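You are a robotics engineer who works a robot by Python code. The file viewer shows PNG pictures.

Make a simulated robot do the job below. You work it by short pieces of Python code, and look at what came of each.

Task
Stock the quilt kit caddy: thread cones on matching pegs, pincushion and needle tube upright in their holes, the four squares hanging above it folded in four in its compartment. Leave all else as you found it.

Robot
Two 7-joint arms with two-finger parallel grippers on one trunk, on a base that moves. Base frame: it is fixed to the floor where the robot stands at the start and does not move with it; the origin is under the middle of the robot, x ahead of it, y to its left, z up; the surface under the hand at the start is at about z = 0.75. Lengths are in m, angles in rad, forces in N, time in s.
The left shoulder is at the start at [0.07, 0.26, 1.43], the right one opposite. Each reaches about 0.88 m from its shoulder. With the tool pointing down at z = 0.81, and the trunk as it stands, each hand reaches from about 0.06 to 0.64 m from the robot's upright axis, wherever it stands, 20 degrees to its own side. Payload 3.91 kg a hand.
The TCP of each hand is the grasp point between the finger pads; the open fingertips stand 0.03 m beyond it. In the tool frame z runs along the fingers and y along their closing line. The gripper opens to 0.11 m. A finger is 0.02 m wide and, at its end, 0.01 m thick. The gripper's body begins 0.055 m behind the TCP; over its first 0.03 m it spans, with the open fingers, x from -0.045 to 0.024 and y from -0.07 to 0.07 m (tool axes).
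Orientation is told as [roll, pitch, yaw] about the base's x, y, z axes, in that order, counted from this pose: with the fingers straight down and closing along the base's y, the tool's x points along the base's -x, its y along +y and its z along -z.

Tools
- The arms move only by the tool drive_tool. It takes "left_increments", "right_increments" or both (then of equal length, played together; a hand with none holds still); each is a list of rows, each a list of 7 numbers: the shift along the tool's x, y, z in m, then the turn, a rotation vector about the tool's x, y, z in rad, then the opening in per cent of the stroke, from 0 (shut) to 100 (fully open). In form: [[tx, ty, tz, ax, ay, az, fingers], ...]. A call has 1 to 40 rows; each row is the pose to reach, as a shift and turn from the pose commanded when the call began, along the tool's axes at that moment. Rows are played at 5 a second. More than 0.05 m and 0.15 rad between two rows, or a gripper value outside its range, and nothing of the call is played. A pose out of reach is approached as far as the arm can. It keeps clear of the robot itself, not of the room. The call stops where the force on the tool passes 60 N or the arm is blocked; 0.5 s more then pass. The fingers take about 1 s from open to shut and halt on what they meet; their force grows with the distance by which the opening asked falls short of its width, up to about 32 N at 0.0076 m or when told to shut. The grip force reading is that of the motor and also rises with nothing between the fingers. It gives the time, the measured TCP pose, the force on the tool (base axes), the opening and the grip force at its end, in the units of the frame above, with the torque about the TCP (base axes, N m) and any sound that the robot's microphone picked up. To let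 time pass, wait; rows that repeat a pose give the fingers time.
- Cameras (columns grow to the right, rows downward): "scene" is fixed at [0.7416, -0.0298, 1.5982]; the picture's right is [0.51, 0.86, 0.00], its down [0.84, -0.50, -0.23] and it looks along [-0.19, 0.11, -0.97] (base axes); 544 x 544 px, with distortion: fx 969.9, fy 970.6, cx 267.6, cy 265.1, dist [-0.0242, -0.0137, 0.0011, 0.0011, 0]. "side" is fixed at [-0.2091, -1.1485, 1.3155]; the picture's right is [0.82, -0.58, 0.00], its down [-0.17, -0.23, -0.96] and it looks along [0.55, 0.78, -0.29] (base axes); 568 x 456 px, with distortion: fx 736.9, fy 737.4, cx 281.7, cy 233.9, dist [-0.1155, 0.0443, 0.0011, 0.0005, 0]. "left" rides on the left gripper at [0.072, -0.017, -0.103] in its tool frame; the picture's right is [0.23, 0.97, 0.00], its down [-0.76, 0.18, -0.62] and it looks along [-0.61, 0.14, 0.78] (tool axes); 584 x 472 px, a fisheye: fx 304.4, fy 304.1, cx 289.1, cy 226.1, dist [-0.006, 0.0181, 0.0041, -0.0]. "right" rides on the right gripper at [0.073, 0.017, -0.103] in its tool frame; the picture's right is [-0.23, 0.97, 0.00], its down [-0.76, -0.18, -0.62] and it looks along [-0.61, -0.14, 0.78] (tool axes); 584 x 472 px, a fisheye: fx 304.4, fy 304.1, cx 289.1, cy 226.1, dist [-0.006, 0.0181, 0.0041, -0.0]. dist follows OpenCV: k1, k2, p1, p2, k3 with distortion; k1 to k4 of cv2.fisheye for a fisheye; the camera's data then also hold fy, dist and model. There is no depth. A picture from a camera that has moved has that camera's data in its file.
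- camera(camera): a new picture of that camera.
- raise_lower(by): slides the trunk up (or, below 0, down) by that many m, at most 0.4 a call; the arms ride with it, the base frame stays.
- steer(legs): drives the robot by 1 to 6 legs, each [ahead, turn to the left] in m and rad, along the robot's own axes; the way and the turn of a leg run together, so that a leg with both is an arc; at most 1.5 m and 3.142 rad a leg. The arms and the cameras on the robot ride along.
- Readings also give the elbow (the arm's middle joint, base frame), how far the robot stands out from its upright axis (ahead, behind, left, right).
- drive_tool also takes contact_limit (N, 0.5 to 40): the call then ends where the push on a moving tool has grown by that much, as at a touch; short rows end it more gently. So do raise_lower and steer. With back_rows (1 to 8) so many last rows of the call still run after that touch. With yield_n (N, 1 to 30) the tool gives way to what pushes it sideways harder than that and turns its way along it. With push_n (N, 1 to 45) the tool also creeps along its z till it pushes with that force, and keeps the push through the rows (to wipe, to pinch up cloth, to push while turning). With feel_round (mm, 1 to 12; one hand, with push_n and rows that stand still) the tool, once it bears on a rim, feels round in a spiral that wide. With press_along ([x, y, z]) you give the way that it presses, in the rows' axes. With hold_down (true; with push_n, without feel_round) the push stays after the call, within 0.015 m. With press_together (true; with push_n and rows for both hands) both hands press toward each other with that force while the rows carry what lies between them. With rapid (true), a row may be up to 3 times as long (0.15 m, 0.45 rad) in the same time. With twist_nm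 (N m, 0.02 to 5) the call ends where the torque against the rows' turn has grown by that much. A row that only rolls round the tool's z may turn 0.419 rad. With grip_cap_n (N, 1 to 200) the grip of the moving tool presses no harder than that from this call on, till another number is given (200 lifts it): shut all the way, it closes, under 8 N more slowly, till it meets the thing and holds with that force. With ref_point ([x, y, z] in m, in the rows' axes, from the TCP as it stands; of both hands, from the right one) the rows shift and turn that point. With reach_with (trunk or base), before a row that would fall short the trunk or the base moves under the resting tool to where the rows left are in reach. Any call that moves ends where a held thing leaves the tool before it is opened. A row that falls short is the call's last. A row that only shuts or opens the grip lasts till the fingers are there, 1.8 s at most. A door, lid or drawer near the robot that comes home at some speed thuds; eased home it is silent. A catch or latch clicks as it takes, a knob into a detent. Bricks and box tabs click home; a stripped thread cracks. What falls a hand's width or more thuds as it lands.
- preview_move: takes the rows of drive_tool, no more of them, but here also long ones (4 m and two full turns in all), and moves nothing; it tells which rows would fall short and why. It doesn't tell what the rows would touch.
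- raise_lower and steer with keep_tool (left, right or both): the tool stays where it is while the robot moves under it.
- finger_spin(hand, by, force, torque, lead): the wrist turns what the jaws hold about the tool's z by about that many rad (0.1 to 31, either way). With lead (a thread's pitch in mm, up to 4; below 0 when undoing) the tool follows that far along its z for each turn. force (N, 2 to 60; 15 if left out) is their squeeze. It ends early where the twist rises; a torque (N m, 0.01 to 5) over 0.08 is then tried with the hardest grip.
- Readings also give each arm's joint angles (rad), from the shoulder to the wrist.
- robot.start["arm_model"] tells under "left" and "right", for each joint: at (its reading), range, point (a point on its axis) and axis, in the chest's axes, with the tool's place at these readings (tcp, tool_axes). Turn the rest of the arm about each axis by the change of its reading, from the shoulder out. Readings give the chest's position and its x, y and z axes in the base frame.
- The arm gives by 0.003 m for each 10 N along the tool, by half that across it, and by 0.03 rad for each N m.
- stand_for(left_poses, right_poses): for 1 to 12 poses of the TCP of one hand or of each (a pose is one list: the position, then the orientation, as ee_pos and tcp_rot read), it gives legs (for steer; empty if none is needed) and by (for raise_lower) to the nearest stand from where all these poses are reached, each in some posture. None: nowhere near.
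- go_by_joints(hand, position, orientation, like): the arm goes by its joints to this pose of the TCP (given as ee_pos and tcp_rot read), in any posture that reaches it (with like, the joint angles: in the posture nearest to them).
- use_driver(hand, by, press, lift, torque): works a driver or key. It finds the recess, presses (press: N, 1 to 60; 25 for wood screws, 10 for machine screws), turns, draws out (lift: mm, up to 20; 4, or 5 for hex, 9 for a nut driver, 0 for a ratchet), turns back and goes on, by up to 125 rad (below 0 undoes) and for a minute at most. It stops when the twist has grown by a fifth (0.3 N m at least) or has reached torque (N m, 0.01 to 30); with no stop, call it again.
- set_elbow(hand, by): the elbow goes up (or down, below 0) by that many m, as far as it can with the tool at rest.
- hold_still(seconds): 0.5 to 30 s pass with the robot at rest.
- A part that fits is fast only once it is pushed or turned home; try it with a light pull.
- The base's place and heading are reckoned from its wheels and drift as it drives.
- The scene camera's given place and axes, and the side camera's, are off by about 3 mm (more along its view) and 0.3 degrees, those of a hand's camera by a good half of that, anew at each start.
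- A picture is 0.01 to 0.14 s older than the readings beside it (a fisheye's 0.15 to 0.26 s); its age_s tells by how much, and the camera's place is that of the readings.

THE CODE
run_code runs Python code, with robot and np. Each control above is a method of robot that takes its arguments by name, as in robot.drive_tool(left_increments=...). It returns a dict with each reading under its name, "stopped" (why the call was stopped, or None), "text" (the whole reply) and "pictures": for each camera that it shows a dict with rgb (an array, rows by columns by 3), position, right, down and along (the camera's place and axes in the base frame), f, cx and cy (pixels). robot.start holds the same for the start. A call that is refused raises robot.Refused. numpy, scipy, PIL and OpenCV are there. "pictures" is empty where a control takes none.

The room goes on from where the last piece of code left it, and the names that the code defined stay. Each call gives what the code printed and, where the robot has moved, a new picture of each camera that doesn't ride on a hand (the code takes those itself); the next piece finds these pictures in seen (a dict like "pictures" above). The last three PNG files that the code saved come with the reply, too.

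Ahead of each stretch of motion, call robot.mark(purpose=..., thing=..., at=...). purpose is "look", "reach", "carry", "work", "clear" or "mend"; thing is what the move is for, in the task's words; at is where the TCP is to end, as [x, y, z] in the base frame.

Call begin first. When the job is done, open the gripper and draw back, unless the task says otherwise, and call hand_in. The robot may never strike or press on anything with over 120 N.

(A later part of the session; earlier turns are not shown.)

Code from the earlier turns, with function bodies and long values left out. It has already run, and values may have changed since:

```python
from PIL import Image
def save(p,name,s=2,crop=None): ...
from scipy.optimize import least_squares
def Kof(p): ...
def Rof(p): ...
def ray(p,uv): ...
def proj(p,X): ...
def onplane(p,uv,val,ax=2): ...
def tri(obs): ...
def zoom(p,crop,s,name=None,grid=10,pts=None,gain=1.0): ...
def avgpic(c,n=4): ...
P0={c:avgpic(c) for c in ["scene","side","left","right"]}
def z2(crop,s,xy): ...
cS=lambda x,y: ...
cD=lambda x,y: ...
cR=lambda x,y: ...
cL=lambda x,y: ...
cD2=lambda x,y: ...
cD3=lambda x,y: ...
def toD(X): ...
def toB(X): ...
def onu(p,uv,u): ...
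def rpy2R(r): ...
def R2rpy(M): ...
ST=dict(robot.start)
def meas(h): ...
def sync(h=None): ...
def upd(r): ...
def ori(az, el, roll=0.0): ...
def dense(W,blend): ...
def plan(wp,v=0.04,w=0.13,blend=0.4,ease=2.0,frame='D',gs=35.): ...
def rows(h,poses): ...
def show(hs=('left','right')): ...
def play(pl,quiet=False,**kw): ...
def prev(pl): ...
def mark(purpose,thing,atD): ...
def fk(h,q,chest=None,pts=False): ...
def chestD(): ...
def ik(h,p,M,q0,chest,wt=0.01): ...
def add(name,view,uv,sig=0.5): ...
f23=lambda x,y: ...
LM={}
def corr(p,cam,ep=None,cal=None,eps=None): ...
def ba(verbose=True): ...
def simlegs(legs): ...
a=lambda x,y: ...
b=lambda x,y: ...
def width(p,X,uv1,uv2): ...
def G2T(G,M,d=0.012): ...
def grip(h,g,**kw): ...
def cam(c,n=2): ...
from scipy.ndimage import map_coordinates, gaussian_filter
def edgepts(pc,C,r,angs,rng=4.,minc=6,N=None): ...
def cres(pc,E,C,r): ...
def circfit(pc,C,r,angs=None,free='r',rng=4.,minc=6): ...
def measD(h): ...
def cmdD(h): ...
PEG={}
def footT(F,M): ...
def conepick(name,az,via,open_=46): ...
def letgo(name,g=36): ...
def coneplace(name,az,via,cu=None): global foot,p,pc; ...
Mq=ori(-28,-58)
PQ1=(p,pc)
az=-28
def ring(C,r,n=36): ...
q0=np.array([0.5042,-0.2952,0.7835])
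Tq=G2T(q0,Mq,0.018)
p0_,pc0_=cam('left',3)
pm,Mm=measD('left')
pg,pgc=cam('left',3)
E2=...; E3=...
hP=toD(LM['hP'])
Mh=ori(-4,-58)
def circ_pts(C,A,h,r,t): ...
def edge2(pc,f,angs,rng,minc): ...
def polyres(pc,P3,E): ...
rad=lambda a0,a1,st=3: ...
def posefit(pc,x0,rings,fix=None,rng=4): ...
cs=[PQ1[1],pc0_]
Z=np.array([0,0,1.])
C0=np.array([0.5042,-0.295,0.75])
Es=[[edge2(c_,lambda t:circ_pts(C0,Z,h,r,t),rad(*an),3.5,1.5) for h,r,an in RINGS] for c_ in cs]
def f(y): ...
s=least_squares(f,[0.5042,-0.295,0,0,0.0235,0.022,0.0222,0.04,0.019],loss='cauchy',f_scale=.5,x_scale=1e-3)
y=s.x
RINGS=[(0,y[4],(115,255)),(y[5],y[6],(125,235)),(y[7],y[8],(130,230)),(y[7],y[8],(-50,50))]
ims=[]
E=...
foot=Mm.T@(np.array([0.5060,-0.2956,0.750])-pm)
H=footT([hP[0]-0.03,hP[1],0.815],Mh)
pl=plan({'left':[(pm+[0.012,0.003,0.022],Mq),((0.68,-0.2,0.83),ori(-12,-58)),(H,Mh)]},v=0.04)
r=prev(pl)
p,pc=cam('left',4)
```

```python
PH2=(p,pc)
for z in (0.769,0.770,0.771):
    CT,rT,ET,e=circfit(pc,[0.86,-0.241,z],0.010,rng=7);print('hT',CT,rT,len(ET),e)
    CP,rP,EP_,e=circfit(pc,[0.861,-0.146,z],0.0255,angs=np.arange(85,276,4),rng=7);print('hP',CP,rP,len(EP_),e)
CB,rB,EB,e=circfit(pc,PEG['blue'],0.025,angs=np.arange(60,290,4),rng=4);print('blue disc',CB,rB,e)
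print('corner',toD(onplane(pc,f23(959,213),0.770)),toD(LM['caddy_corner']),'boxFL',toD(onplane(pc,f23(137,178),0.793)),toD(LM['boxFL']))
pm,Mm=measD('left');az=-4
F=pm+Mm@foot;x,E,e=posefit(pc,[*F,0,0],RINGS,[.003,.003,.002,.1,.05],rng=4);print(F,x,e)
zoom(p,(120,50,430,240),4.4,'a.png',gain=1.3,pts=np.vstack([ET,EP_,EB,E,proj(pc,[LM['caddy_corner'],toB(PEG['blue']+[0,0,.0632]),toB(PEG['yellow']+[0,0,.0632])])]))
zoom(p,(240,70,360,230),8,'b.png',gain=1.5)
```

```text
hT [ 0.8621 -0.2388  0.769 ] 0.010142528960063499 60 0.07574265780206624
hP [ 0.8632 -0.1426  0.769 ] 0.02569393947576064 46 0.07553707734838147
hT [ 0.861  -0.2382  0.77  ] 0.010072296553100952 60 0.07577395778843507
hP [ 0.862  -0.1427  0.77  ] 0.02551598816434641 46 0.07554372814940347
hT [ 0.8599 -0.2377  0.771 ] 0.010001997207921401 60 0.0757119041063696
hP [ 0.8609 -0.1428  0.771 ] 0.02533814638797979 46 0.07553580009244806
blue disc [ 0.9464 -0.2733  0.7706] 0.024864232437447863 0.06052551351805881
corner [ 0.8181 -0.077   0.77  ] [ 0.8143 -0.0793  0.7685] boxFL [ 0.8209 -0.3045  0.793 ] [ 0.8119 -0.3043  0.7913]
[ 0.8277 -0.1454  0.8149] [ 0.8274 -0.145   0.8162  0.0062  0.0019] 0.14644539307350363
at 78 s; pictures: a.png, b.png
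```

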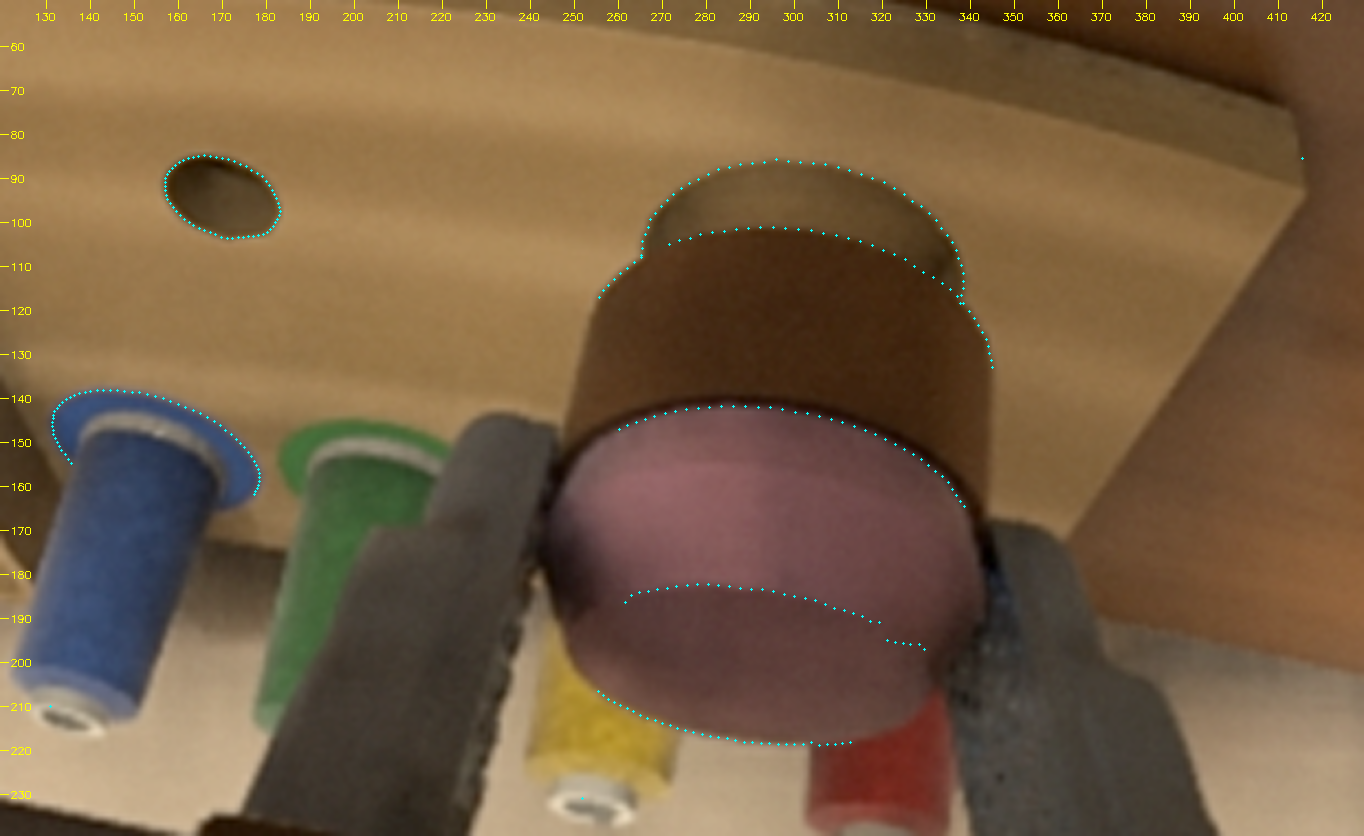

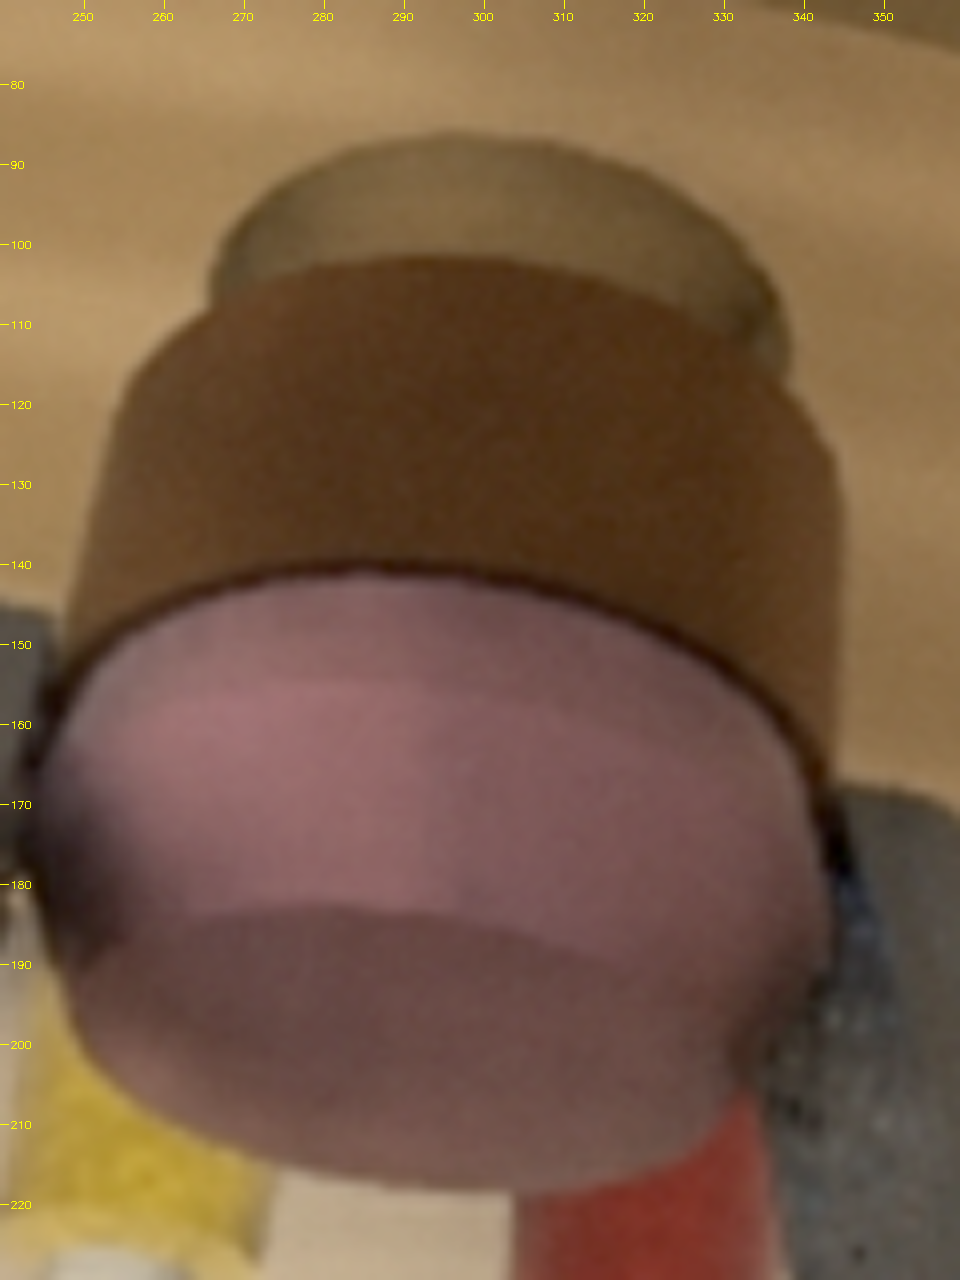

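```python
r=robot.camera(camera='left');print(r['text'][:300], r['pictures']['left']['age_s'])
p,pc=cam('left',4)
print(toD(pc['position']),toD(PH2[1]['position']),np.abs(p['rgb'].astype(float)-PH2[0]['rgb']).mean())
z=0.770
CT,rT,ET,e=circfit(pc,[0.86,-0.241,z],0.010,rng=7);print('hT',CT,rT,len(ET),e)
CP,rP,EP_,e=circfit(pc,[0.861,-0.144,z],0.0255,angs=np.arange(85,276,4),rng=7);print('hP',CP,rP,len(EP_),e)
CB,rB,EB,e=circfit(pc,PEG['blue'],0.025,angs=np.arange(60,290,4),rng=4);print('blue disc',CB,rB,e)
print('tube',toD(onplane(pc,f23(1284,134),0.7966)),toD(LM['tube']))
print(ST['robot x, y, heading'],ST['chest axes'])
ps,psc=cam('scene',3)
Image.fromarray(np.hstack([zoom(P0['scene'],(330,490,410,544),8),zoom(ps,(330,490,410,544),8)])).save('a.png')
pm,Mm=measD('left')
zoom(ps,(180,380,440,544),5,'b.png',gain=1.6,pts=proj(psc,toB([pm+Mm@np.array(x) for x in [(0,0,-0.19),(-0.024,0.055,-0.055),(0,0,0)]])))
```

```text
taken 0.222
[ 0.701  -0.1537  0.9134] [ 0.701  -0.1537  0.9134] 1.803928681990558
hT [ 0.861  -0.2383  0.77  ] 0.01006286865886388 60 0.061400139294604236
hP [ 0.8621 -0.1427  0.77  ] 0.02550979245376477 46 0.08357914029956273
blue disc [ 0.9464 -0.2733  0.7706] 0.024882780696192826 0.056955404922422265
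tube [ 0.7432 -0.0387  0.7966] [ 0.7393 -0.0421  0.7964]
[0.1499, -0.3415, 0.093] [[0.9954, 0.0956, -0.0003], [-0.0956, 0.9954, 0.0001], [0.0003, 0.0, 1.0]]
at 78 s; pictures: a.png, b.png
```

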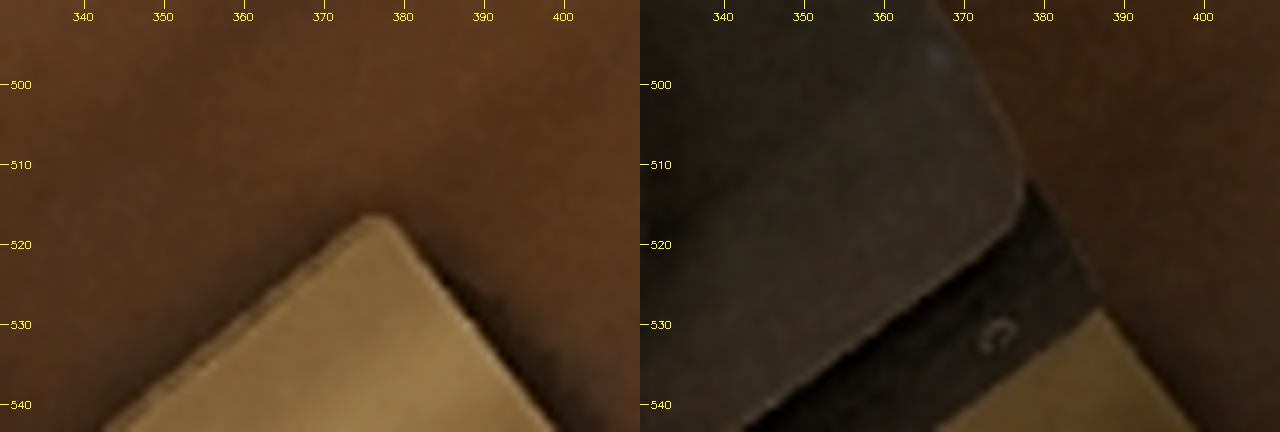

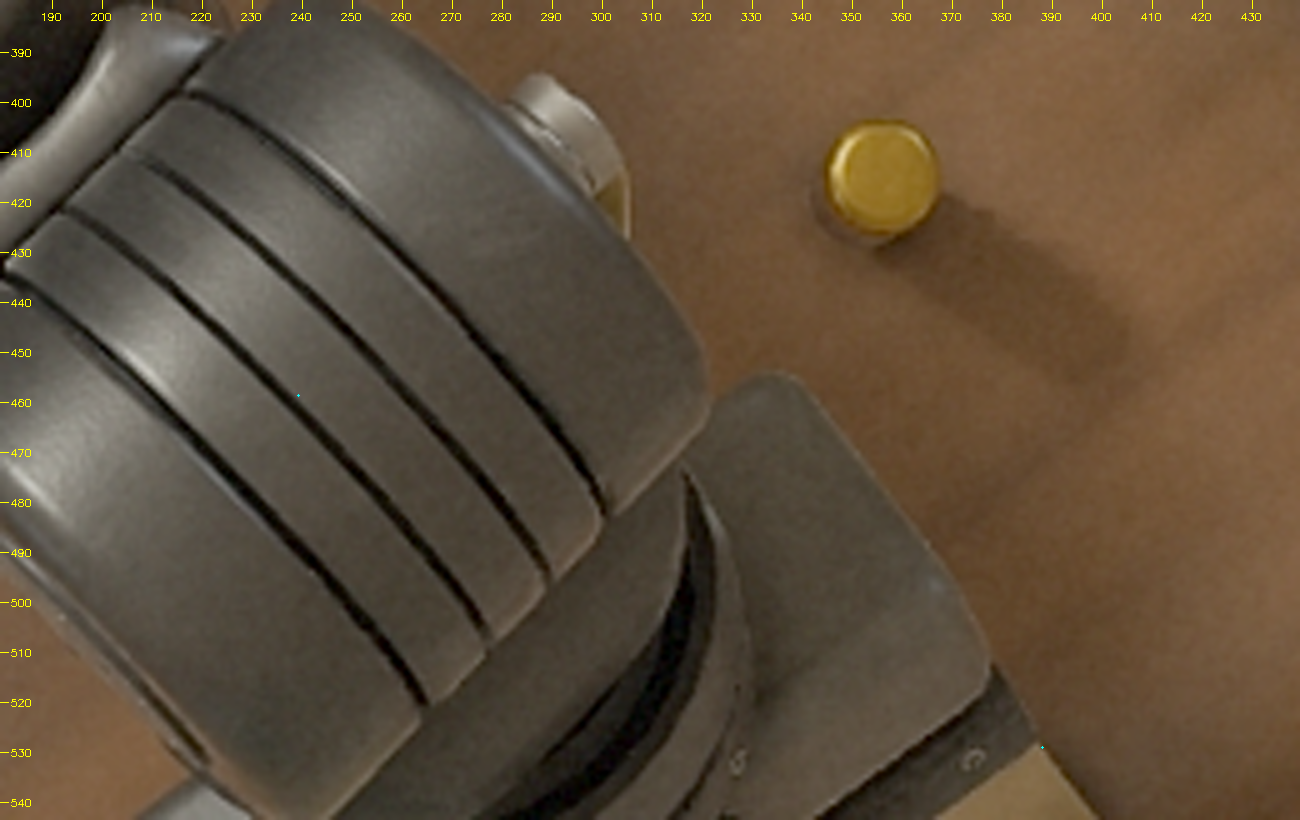

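```python
import time
time.sleep(0.5)
p,pc=cam('left',4)
print(toD(pc['position']),toD(PH2[1]['position']),np.abs(p['rgb'].astype(float)-PH2[0]['rgb']).mean())
CT,rT,ET,e=circfit(pc,[0.858,-0.240,z],0.010,rng=7);print('hT',CT,rT,len(ET),e)
CP,rP,EP_,e=circfit(pc,[0.859,-0.144,z],0.0255,angs=np.arange(85,276,4),rng=7);print('hP',CP,rP,len(EP_),e)
CB,rB,EB,e=circfit(pc,PEG['blue'],0.025,angs=np.arange(60,290,4),rng=4);print('blue disc',CB,rB,e)
r=robot.camera(camera='left');print({k:v for k,v in r.items() if k!='pictures'})
```

```text
[ 0.701  -0.1537  0.9134] [ 0.701  -0.1537  0.9134] 1.2040658134045352
hT [ 0.861  -0.2382  0.77  ] 0.010067390131667256 60 0.08867390932197809
hP [ 0.8621 -0.1427  0.77  ] 0.025515932862868934 46 0.08098437536460404
blue disc [ 0.9464 -0.2733  0.7706] 0.024885944646970557 0.06029309617513849
{'stopped': None, 'text': 'taken', 'taken': ''}
at 78 s; pictures: none, as the robot has not moved
```

```python
pm,Mm=measD('left');foot=Mm.T@(np.array([0.8274,-0.1452,0.8157])-pm)
T1=footT([0.8595,-0.1440,0.779],Mh)
play(plan({'left':[(T1+[-0.004,0,0.012],Mh),(T1,Mh)]},v=0.018,ease=2.5))
p,pc=cam('left',4);pm,Mm=measD('left')
CT,rT,ET,e=circfit(pc,[0.858,-0.240,z],0.010,rng=7);print('hT',CT,rT,len(ET),e)
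CP,rP,EP_,e=circfit(pc,[CT[0]+0.001,CT[1]+0.0955,z],0.0255,angs=np.arange(110,246,3),rng=3,free='xy');print('hP',CP,rP,len(EP_),e)
CB,rB,EB,e=circfit(pc,PEG['blue'],0.025,angs=np.arange(60,290,4),rng=5);print('blue disc',CB,rB,e)
F=pm+Mm@foot;x,E,e=posefit(pc,[*F,0,0],RINGS,[.002,.002,.001,.1,.05],rng=3);print(F,x,e)
zoom(p,(80,50,390,240),4.4,'a.png',gain=1.3,pts=np.vstack([ET,EP_,EB,E]))
```

```text
>> left joints allow a turn about the tool's z of: [5.585, -1.92] | stops so far: 1
left tcpD [ 0.8489 -0.1437  0.826 ] az/el [ -4.3 -58. ] err [ 0.3  0.  -0.2] F [-0.28  0.14 -0.2 ] w 0.0467 gf 15.4 elb [ 0.449 -0.134  0.909] q [ 0.69 -0.06  0.    1.24  0.22 -1.37 -0.23]
t 79.2 chest [ 0.1047 -0.356   1.1799] stopped None
hT [ 0.8531 -0.2386  0.77  ] 0.009923915246136103 60 0.06316362292808003
hP [ 0.8556 -0.1453  0.77  ] 0.0255 46 0.17714628871240615
blue disc [ 0.9363 -0.2734  0.7706] 0.02430816759687549 0.06020145900441237
[ 0.8598 -0.1441  0.7788] [ 0.8598 -0.1441  0.7794  0.0021  0.0041] 0.20279340901874776
at 79 s; pictures: scene, side, a.png
```

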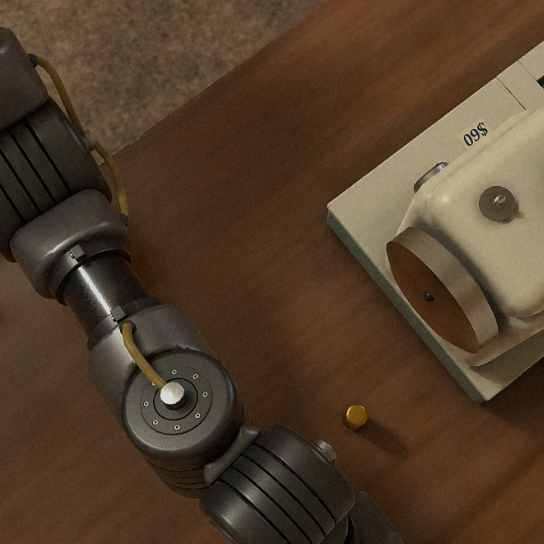

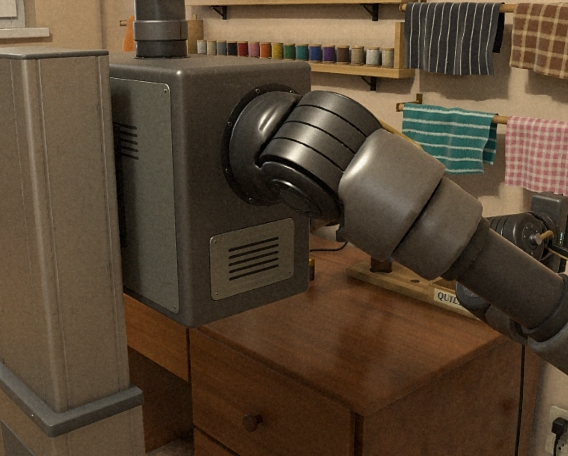

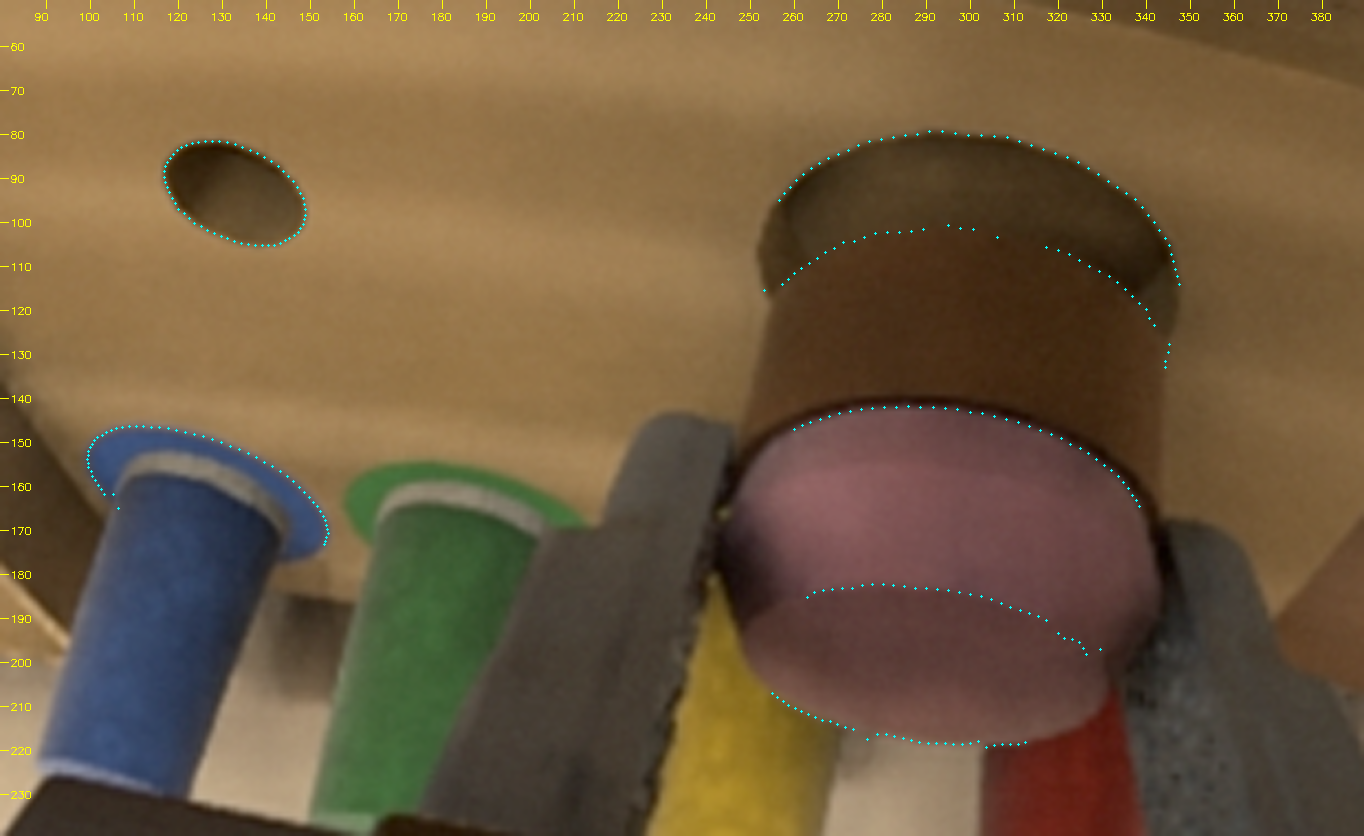

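```python
def settle(): upd(robot.hold_still(seconds=0.5))
settle()
p,pc=cam('left',4);pm,Mm=measD('left');print(pm)
CT,rT,ET,e=circfit(pc,[0.855,-0.240,z],0.010,rng=7);print('hT',CT,rT,len(ET),e)
CP,rP,EP_,e=circfit(pc,[CT[0]+0.0015,CT[1]+0.095,z],0.0255,angs=np.arange(90,266,3),rng=3,free='r');print('hP',CP,rP,len(EP_),e)
CB,rB,EB,e=circfit(pc,PEG['blue'],0.025,angs=np.arange(60,290,4),rng=5);print('blue disc',CB,rB,e)
F=pm+Mm@foot;x,E,e=posefit(pc,[*F,0,0],RINGS,[.002,.002,.001,.1,.05],rng=3);print(F,x,e)
zoom(p,(80,50,390,240),4.4,'a.png',gain=1.3,pts=np.vstack([ET,EP_,EB,E]))
```

```text
[ 0.8488 -0.1438  0.8261]
hT [ 0.8542 -0.2393  0.77  ] 0.010040534451084413 60 0.10531109058368403
hP [ 0.8562 -0.145   0.77  ] 0.02533586431481299 59 0.12481958479743244
blue disc [ 0.9397 -0.2773  0.7706] 0.02724938700783774 0.31410613128460263
[ 0.8596 -0.1442  0.7789] [ 0.8594 -0.1443  0.7794  0.0042  0.0038] 0.2067925639379633
at 80 s; pictures: scene, side, a.png
```

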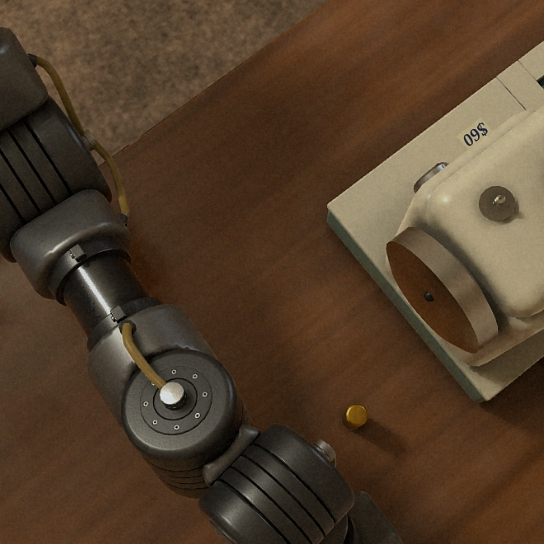

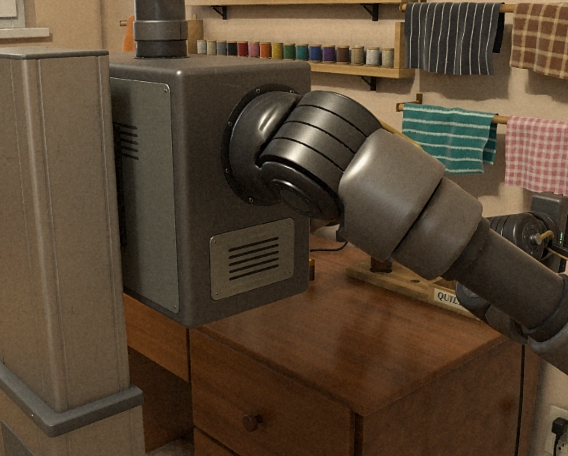

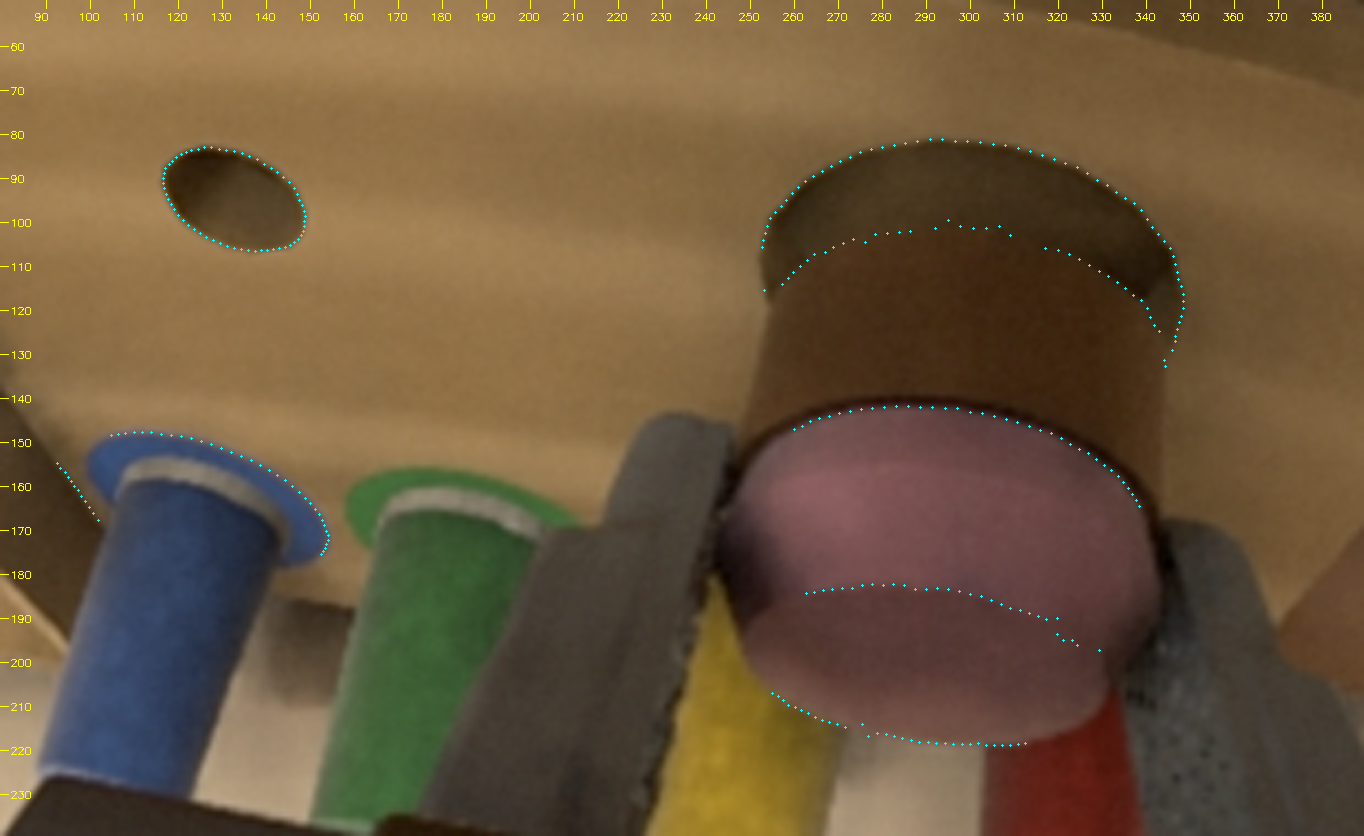

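```python
C3,r_,E3,e=circfit(pgc,[0.506,-0.2955,0.750],0.0237,angs=np.arange(110,251,4)-28,rng=3,minc=2,free='xy');print('bottom at pick',C3,e)
gpm=toD(pg['position'])
foot=np.array([0.016,0.0003,0.0463]);print('foot now',pm+Mm@foot)
tgt=np.array([0.8567,-0.1451])
T1=footT([*tgt,0.7745],Mh);T2=footT([*tgt,0.7525],Mh)
mark('carry','pincushion',T2)
play(plan({'left':[(T1,Mh),(T2,Mh)]},v=0.0035,ease=0,blend=0),contact_limit=4)
pm,Mm=measD('left');print('foot now',pm+Mm@foot)
p,pc=cam('left',3);zoom(p,(140,60,450,260),4.4,'a.png',gain=1.3)
```

```text
bottom at pick [ 0.5062 -0.2949  0.75  ] 0.17560154922824112
foot now [ 0.8597 -0.1444  0.7783]
>> left joints allow a turn about the tool's z of: [5.585, -1.745] | stops so far: 1 | stopped in row 8 (left hand): the force on the tool changed by as much as was asked; the commanded pose now lies on the row's line, as far along as the tool got
left tcpD [ 0.8464 -0.145   0.8043] az/el [ -4.2 -58. ] err [0. 0. 0.] F [0.25 0.37 0.7 ] w 0.0471 gf 15.7 elb [ 0.443 -0.136  0.903] q [ 0.67 -0.07  0.01  1.21  0.21 -1.31 -0.23]
t 82.0 chest [ 0.1044 -0.3562  1.1798] stopped stopped in row 8 (left hand): the force on the tool changed by as much as was asked; the commanded pose now lies on the row's line, as far along as the tool got
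foot now [ 0.8574 -0.1455  0.7566]
at 82 s; pictures: scene, side, a.png
```

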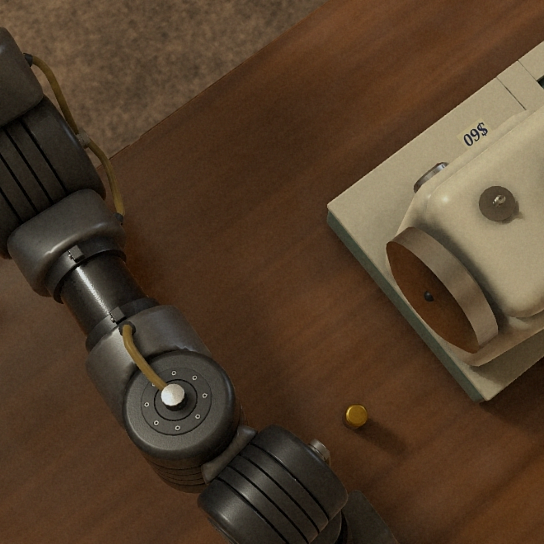

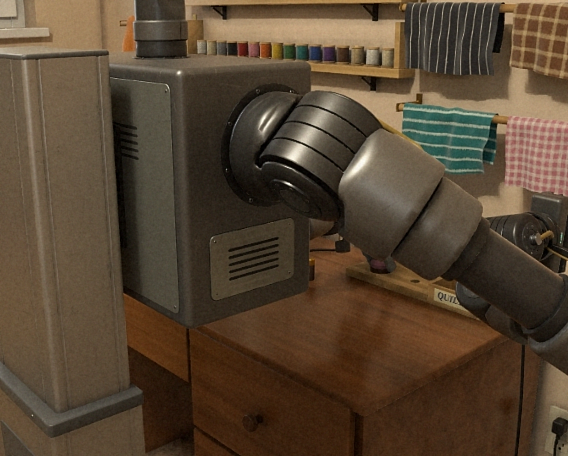

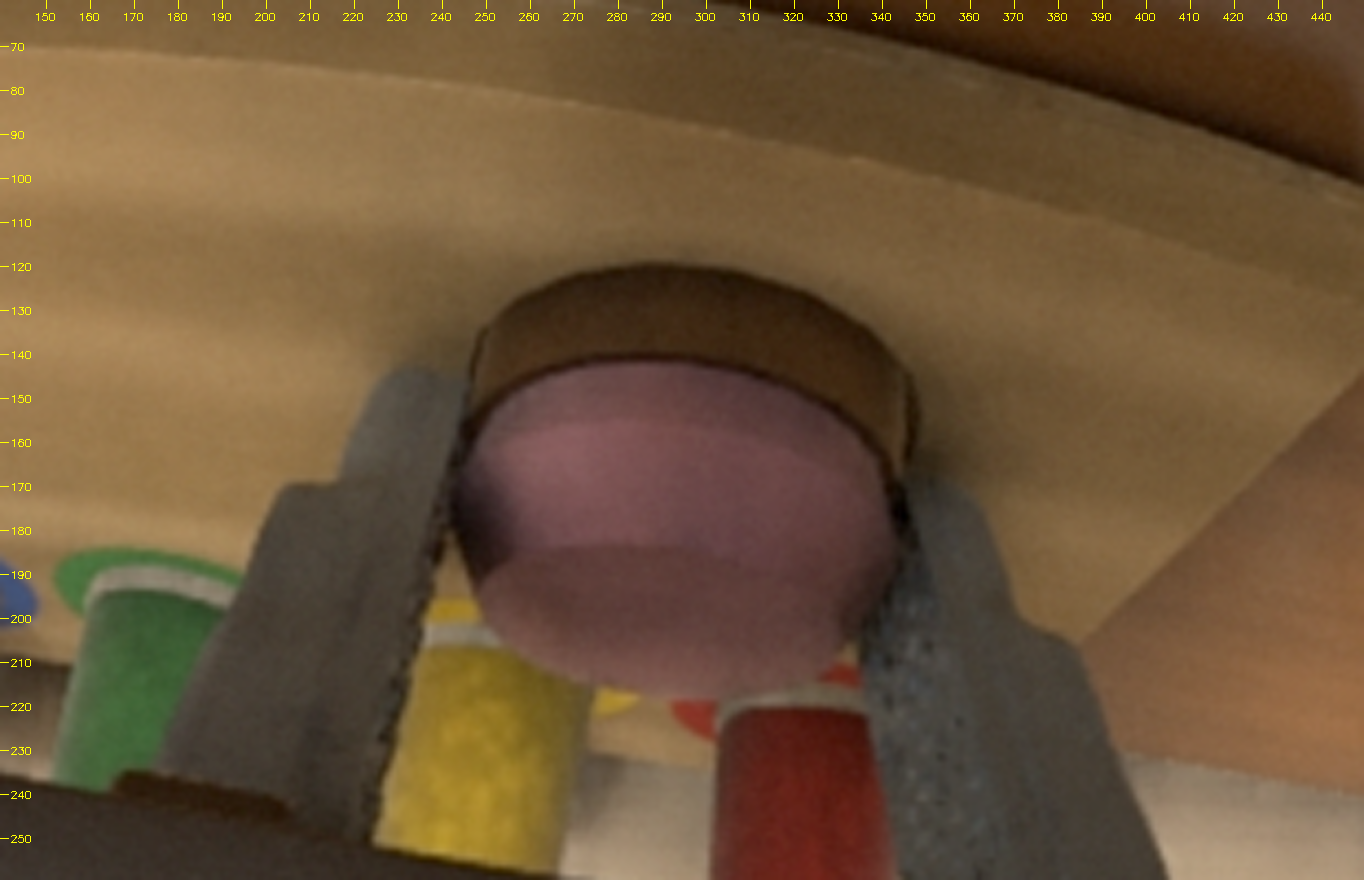

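```python
pc_,M=cmdD('left');mark('clear','pincushion',pc_+[-0.02,0,0.05]);grip('left',53,quiet=True)
Mt=ori(8,-58);t0=toD(LM['tube']);Tt=G2T([t0[0],t0[1],0.791],Mt,0.018)
pl=plan({'left':[(pc_+[-0.015,0,0.05],M,53),(Tt+[0.0,-0.004,0.055],Mt,38),(Tt,Mt,36)]},v=0.035,ease=2.5);r=prev(pl);assert 'every row' in r['text']
mark('reach','needle tube',Tt);play(pl)
p,pc=cam('left',3);zoom(p,(140,60,450,260),4.4,'a.png',gain=1.3,pts=proj(pc,np.vstack([ring([t0[0],t0[1],0.75],.0085,16),ring([t0[0],t0[1],0.7965],.009,16)])))
```

```text
>> left joints allow a turn about the tool's z of: [5.585, -1.745] | stops so far: 1
9 rows: every row is in reach
>> left joints allow a turn about the tool's z of: [4.363, -4.189] | stops so far: 1
left tcpD [ 0.7293 -0.0435  0.8056] az/el [  7.4 -58. ] err [-0.5 -0.1 -0.7] F [ 0.21  0.07 -0.1 ] w 0.041 gf 0.1 elb [ 0.35  -0.076  0.839] q [ 0.36  0.08  0.02  1.73  0.33 -1.54 -0.18]
t 84.8 chest [ 0.1045 -0.3559  1.1799] stopped None
at 85 s; pictures: scene, side, a.png
```

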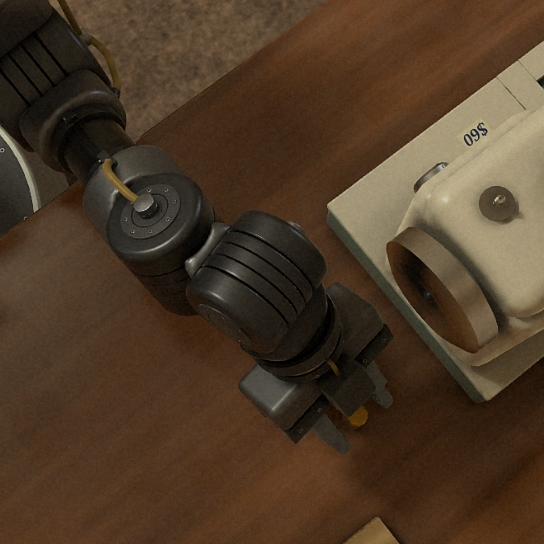

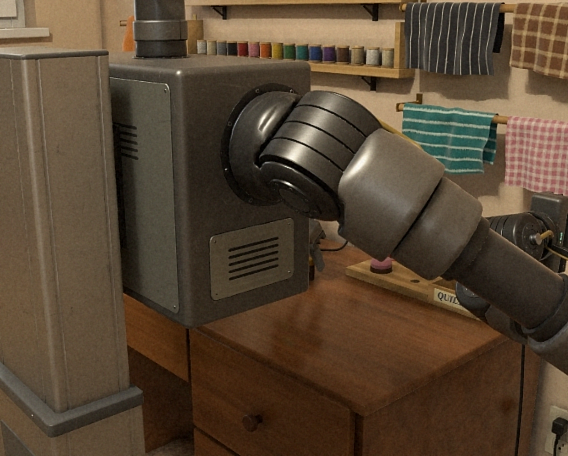

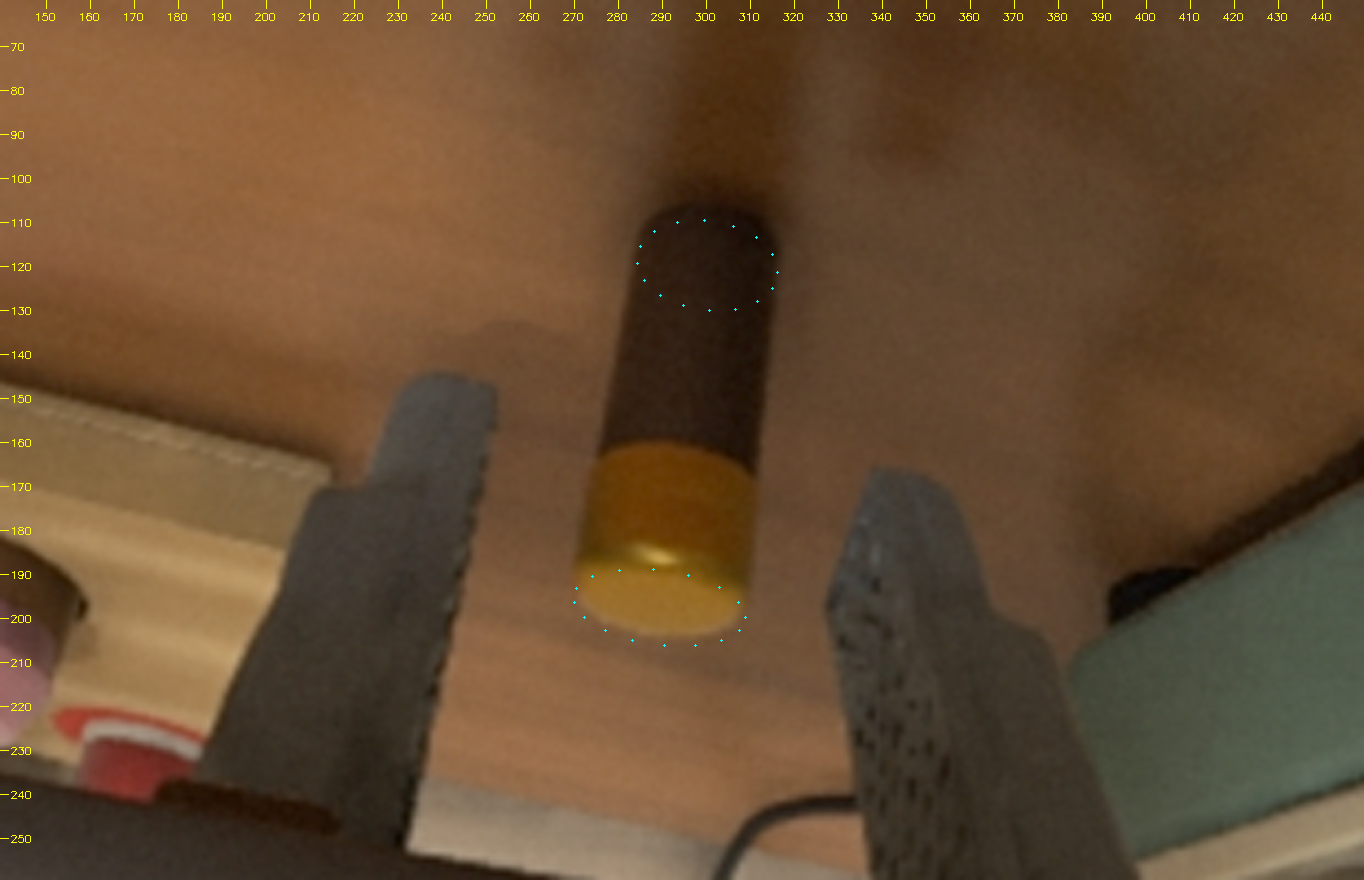

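```python
grip('left',0,grip_cap_n=15,quiet=True);print(ST['left_width']);assert 0.014<ST['left_width']<0.021
pg,pgc=cam('left',3);pm,Mm=measD('left')
C3,r_,E3,e=circfit(pgc,[t0[0],t0[1],0.750],0.0085,angs=np.arange(110,251,6)+8,rng=4,minc=2,free='xy');print('bottom at pick',C3,e,t0)
a1=zoom(pg,(240,80,350,230),6,gain=1.6,pts=E3)
foot=Mm.T@(np.array([(C3[0]+t0[0])/2,t0[1],0.750])-pm);print(foot);foot[1]=0.0003
Mh=ori(-10,-58);hT=np.array([0.8548,-0.2400]);T1=footT([*hT,0.778],Mh)
pl=plan({'left':[(pm+[0.003,-0.008,0.04],Mt),((0.775,-0.2,0.86),ori(-6,-58)),(T1+[-0.005,0,0.012],Mh),(T1,Mh)]},v=0.035,ease=2.5);r=prev(pl);assert 'every row' in r['text']
mark('carry','needle tube',footT([*hT,0.756],Mh));play(pl);settle()
p,pc=cam('left',4);pm,Mm=measD('left');F=pm+Mm@foot
CT,rT,ET,e=circfit(pc,[*hT,0.7697],0.010,angs=np.arange(70,271,6),rng=4);print('hT',CT,rT,len(ET),e,'foot',F)
C4,r_,E4,e=circfit(pc,F,0.0085,angs=np.arange(110,251,6)-10,rng=3,minc=2,free='xy');print('foot seen',C4,e)
Image.fromarray(np.hstack([a1,zoom(p,(240,80,350,230),6,gain=1.6,pts=np.vstack([ET,E4]))])).save('a.png')
```

```text
>> left joints allow a turn about the tool's z of: [4.363, -4.189] | stops so far: 1
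0.0179
bottom at pick [ 0.7393 -0.0421  0.75  ] 0.1722153969828608 [ 0.7393 -0.0421  0.7964]
[0.021  0.0001 0.0525]
11 rows: every row is in reach
>> left joints allow a turn about the tool's z of: [5.76, -1.222] | stops so far: 1
left tcpD [ 0.8439 -0.2391  0.833 ] az/el [-10.3 -58.1] err [-1.  -0.7 -0.6] F [0.  0.  0.1] w 0.0179 gf 15.9 elb [ 0.45  -0.166  0.916] q [ 0.71 -0.14 -0.14  1.21  0.2  -1.37 -0.15]
t 89.3 chest [ 0.1048 -0.356   1.1799] stopped None
hT [ 0.8548 -0.2398  0.7697] 0.010202002488271666 34 0.05977842270623134 foot [ 0.8535 -0.24    0.7773]
foot seen [ 0.8539 -0.2401  0.7773] 0.526231099333582
at 90 s; pictures: scene, side, a.png
```

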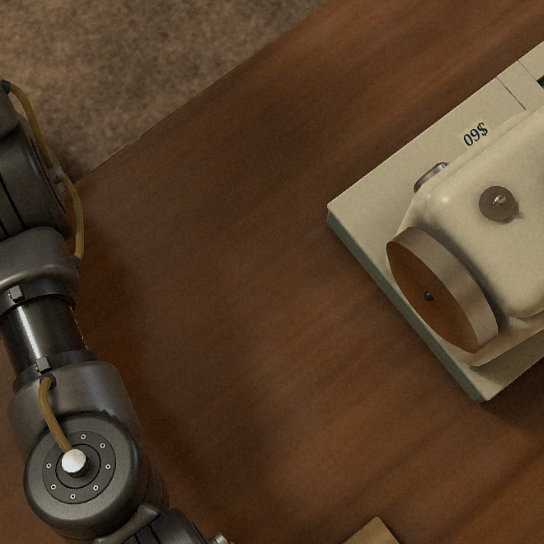

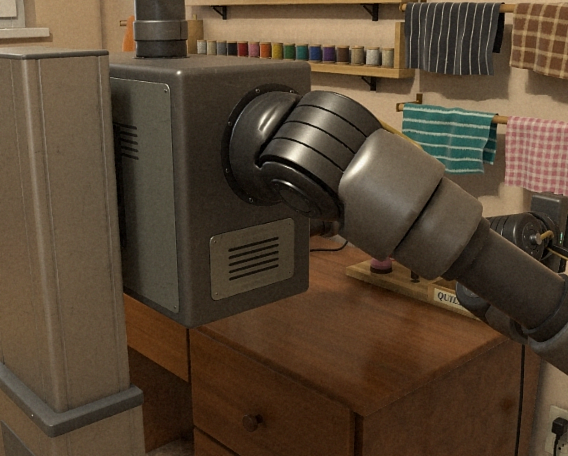

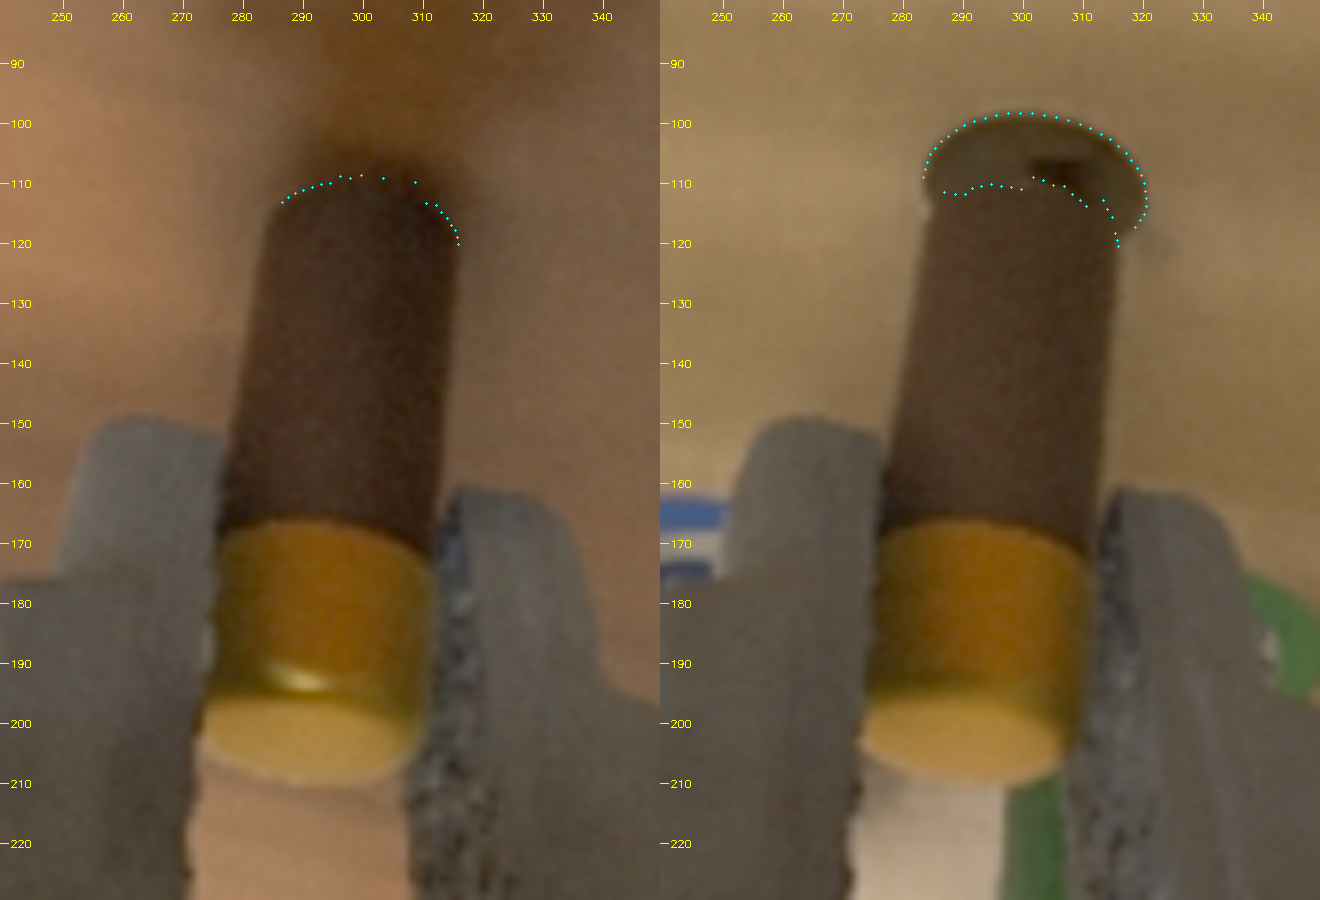

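```python
tgt=np.array([0.8550,-0.2396])
T1=footT([*tgt,0.7735],Mh);T2=footT([*tgt,0.7535],Mh)
mark('carry','needle tube',T2)
play(plan({'left':[(T1,Mh),(T2,Mh)]},v=0.0035,ease=0,blend=0),contact_limit=4)
pm,Mm=measD('left');print('foot now',pm+Mm@foot)
p,pc=cam('left',3);zoom(p,(140,60,450,260),4.4,'a.png',gain=1.3)
```

```text
>> left joints allow a turn about the tool's z of: [5.585, -1.047] | stops so far: 1 | stopped in row 8 (left hand): the force on the tool changed by as much as was asked; the commanded pose now lies on the row's line, as far along as the tool got
left tcpD [ 0.8447 -0.2386  0.8117] az/el [-10.1 -57.8] err [0. 0. 0.] F [0.31 0.06 0.5 ] w 0.0175 gf 15.8 elb [ 0.445 -0.166  0.912] q [ 0.7  -0.14 -0.13  1.16  0.19 -1.3  -0.15]
t 92.2 chest [ 0.1045 -0.3562  1.1798] stopped stopped in row 8 (left hand): the force on the tool changed by as much as was asked; the commanded pose now lies on the row's line, as far along as the tool got
foot now [ 0.8548 -0.2401  0.7561]
at 92 s; pictures: scene, side, a.png
```

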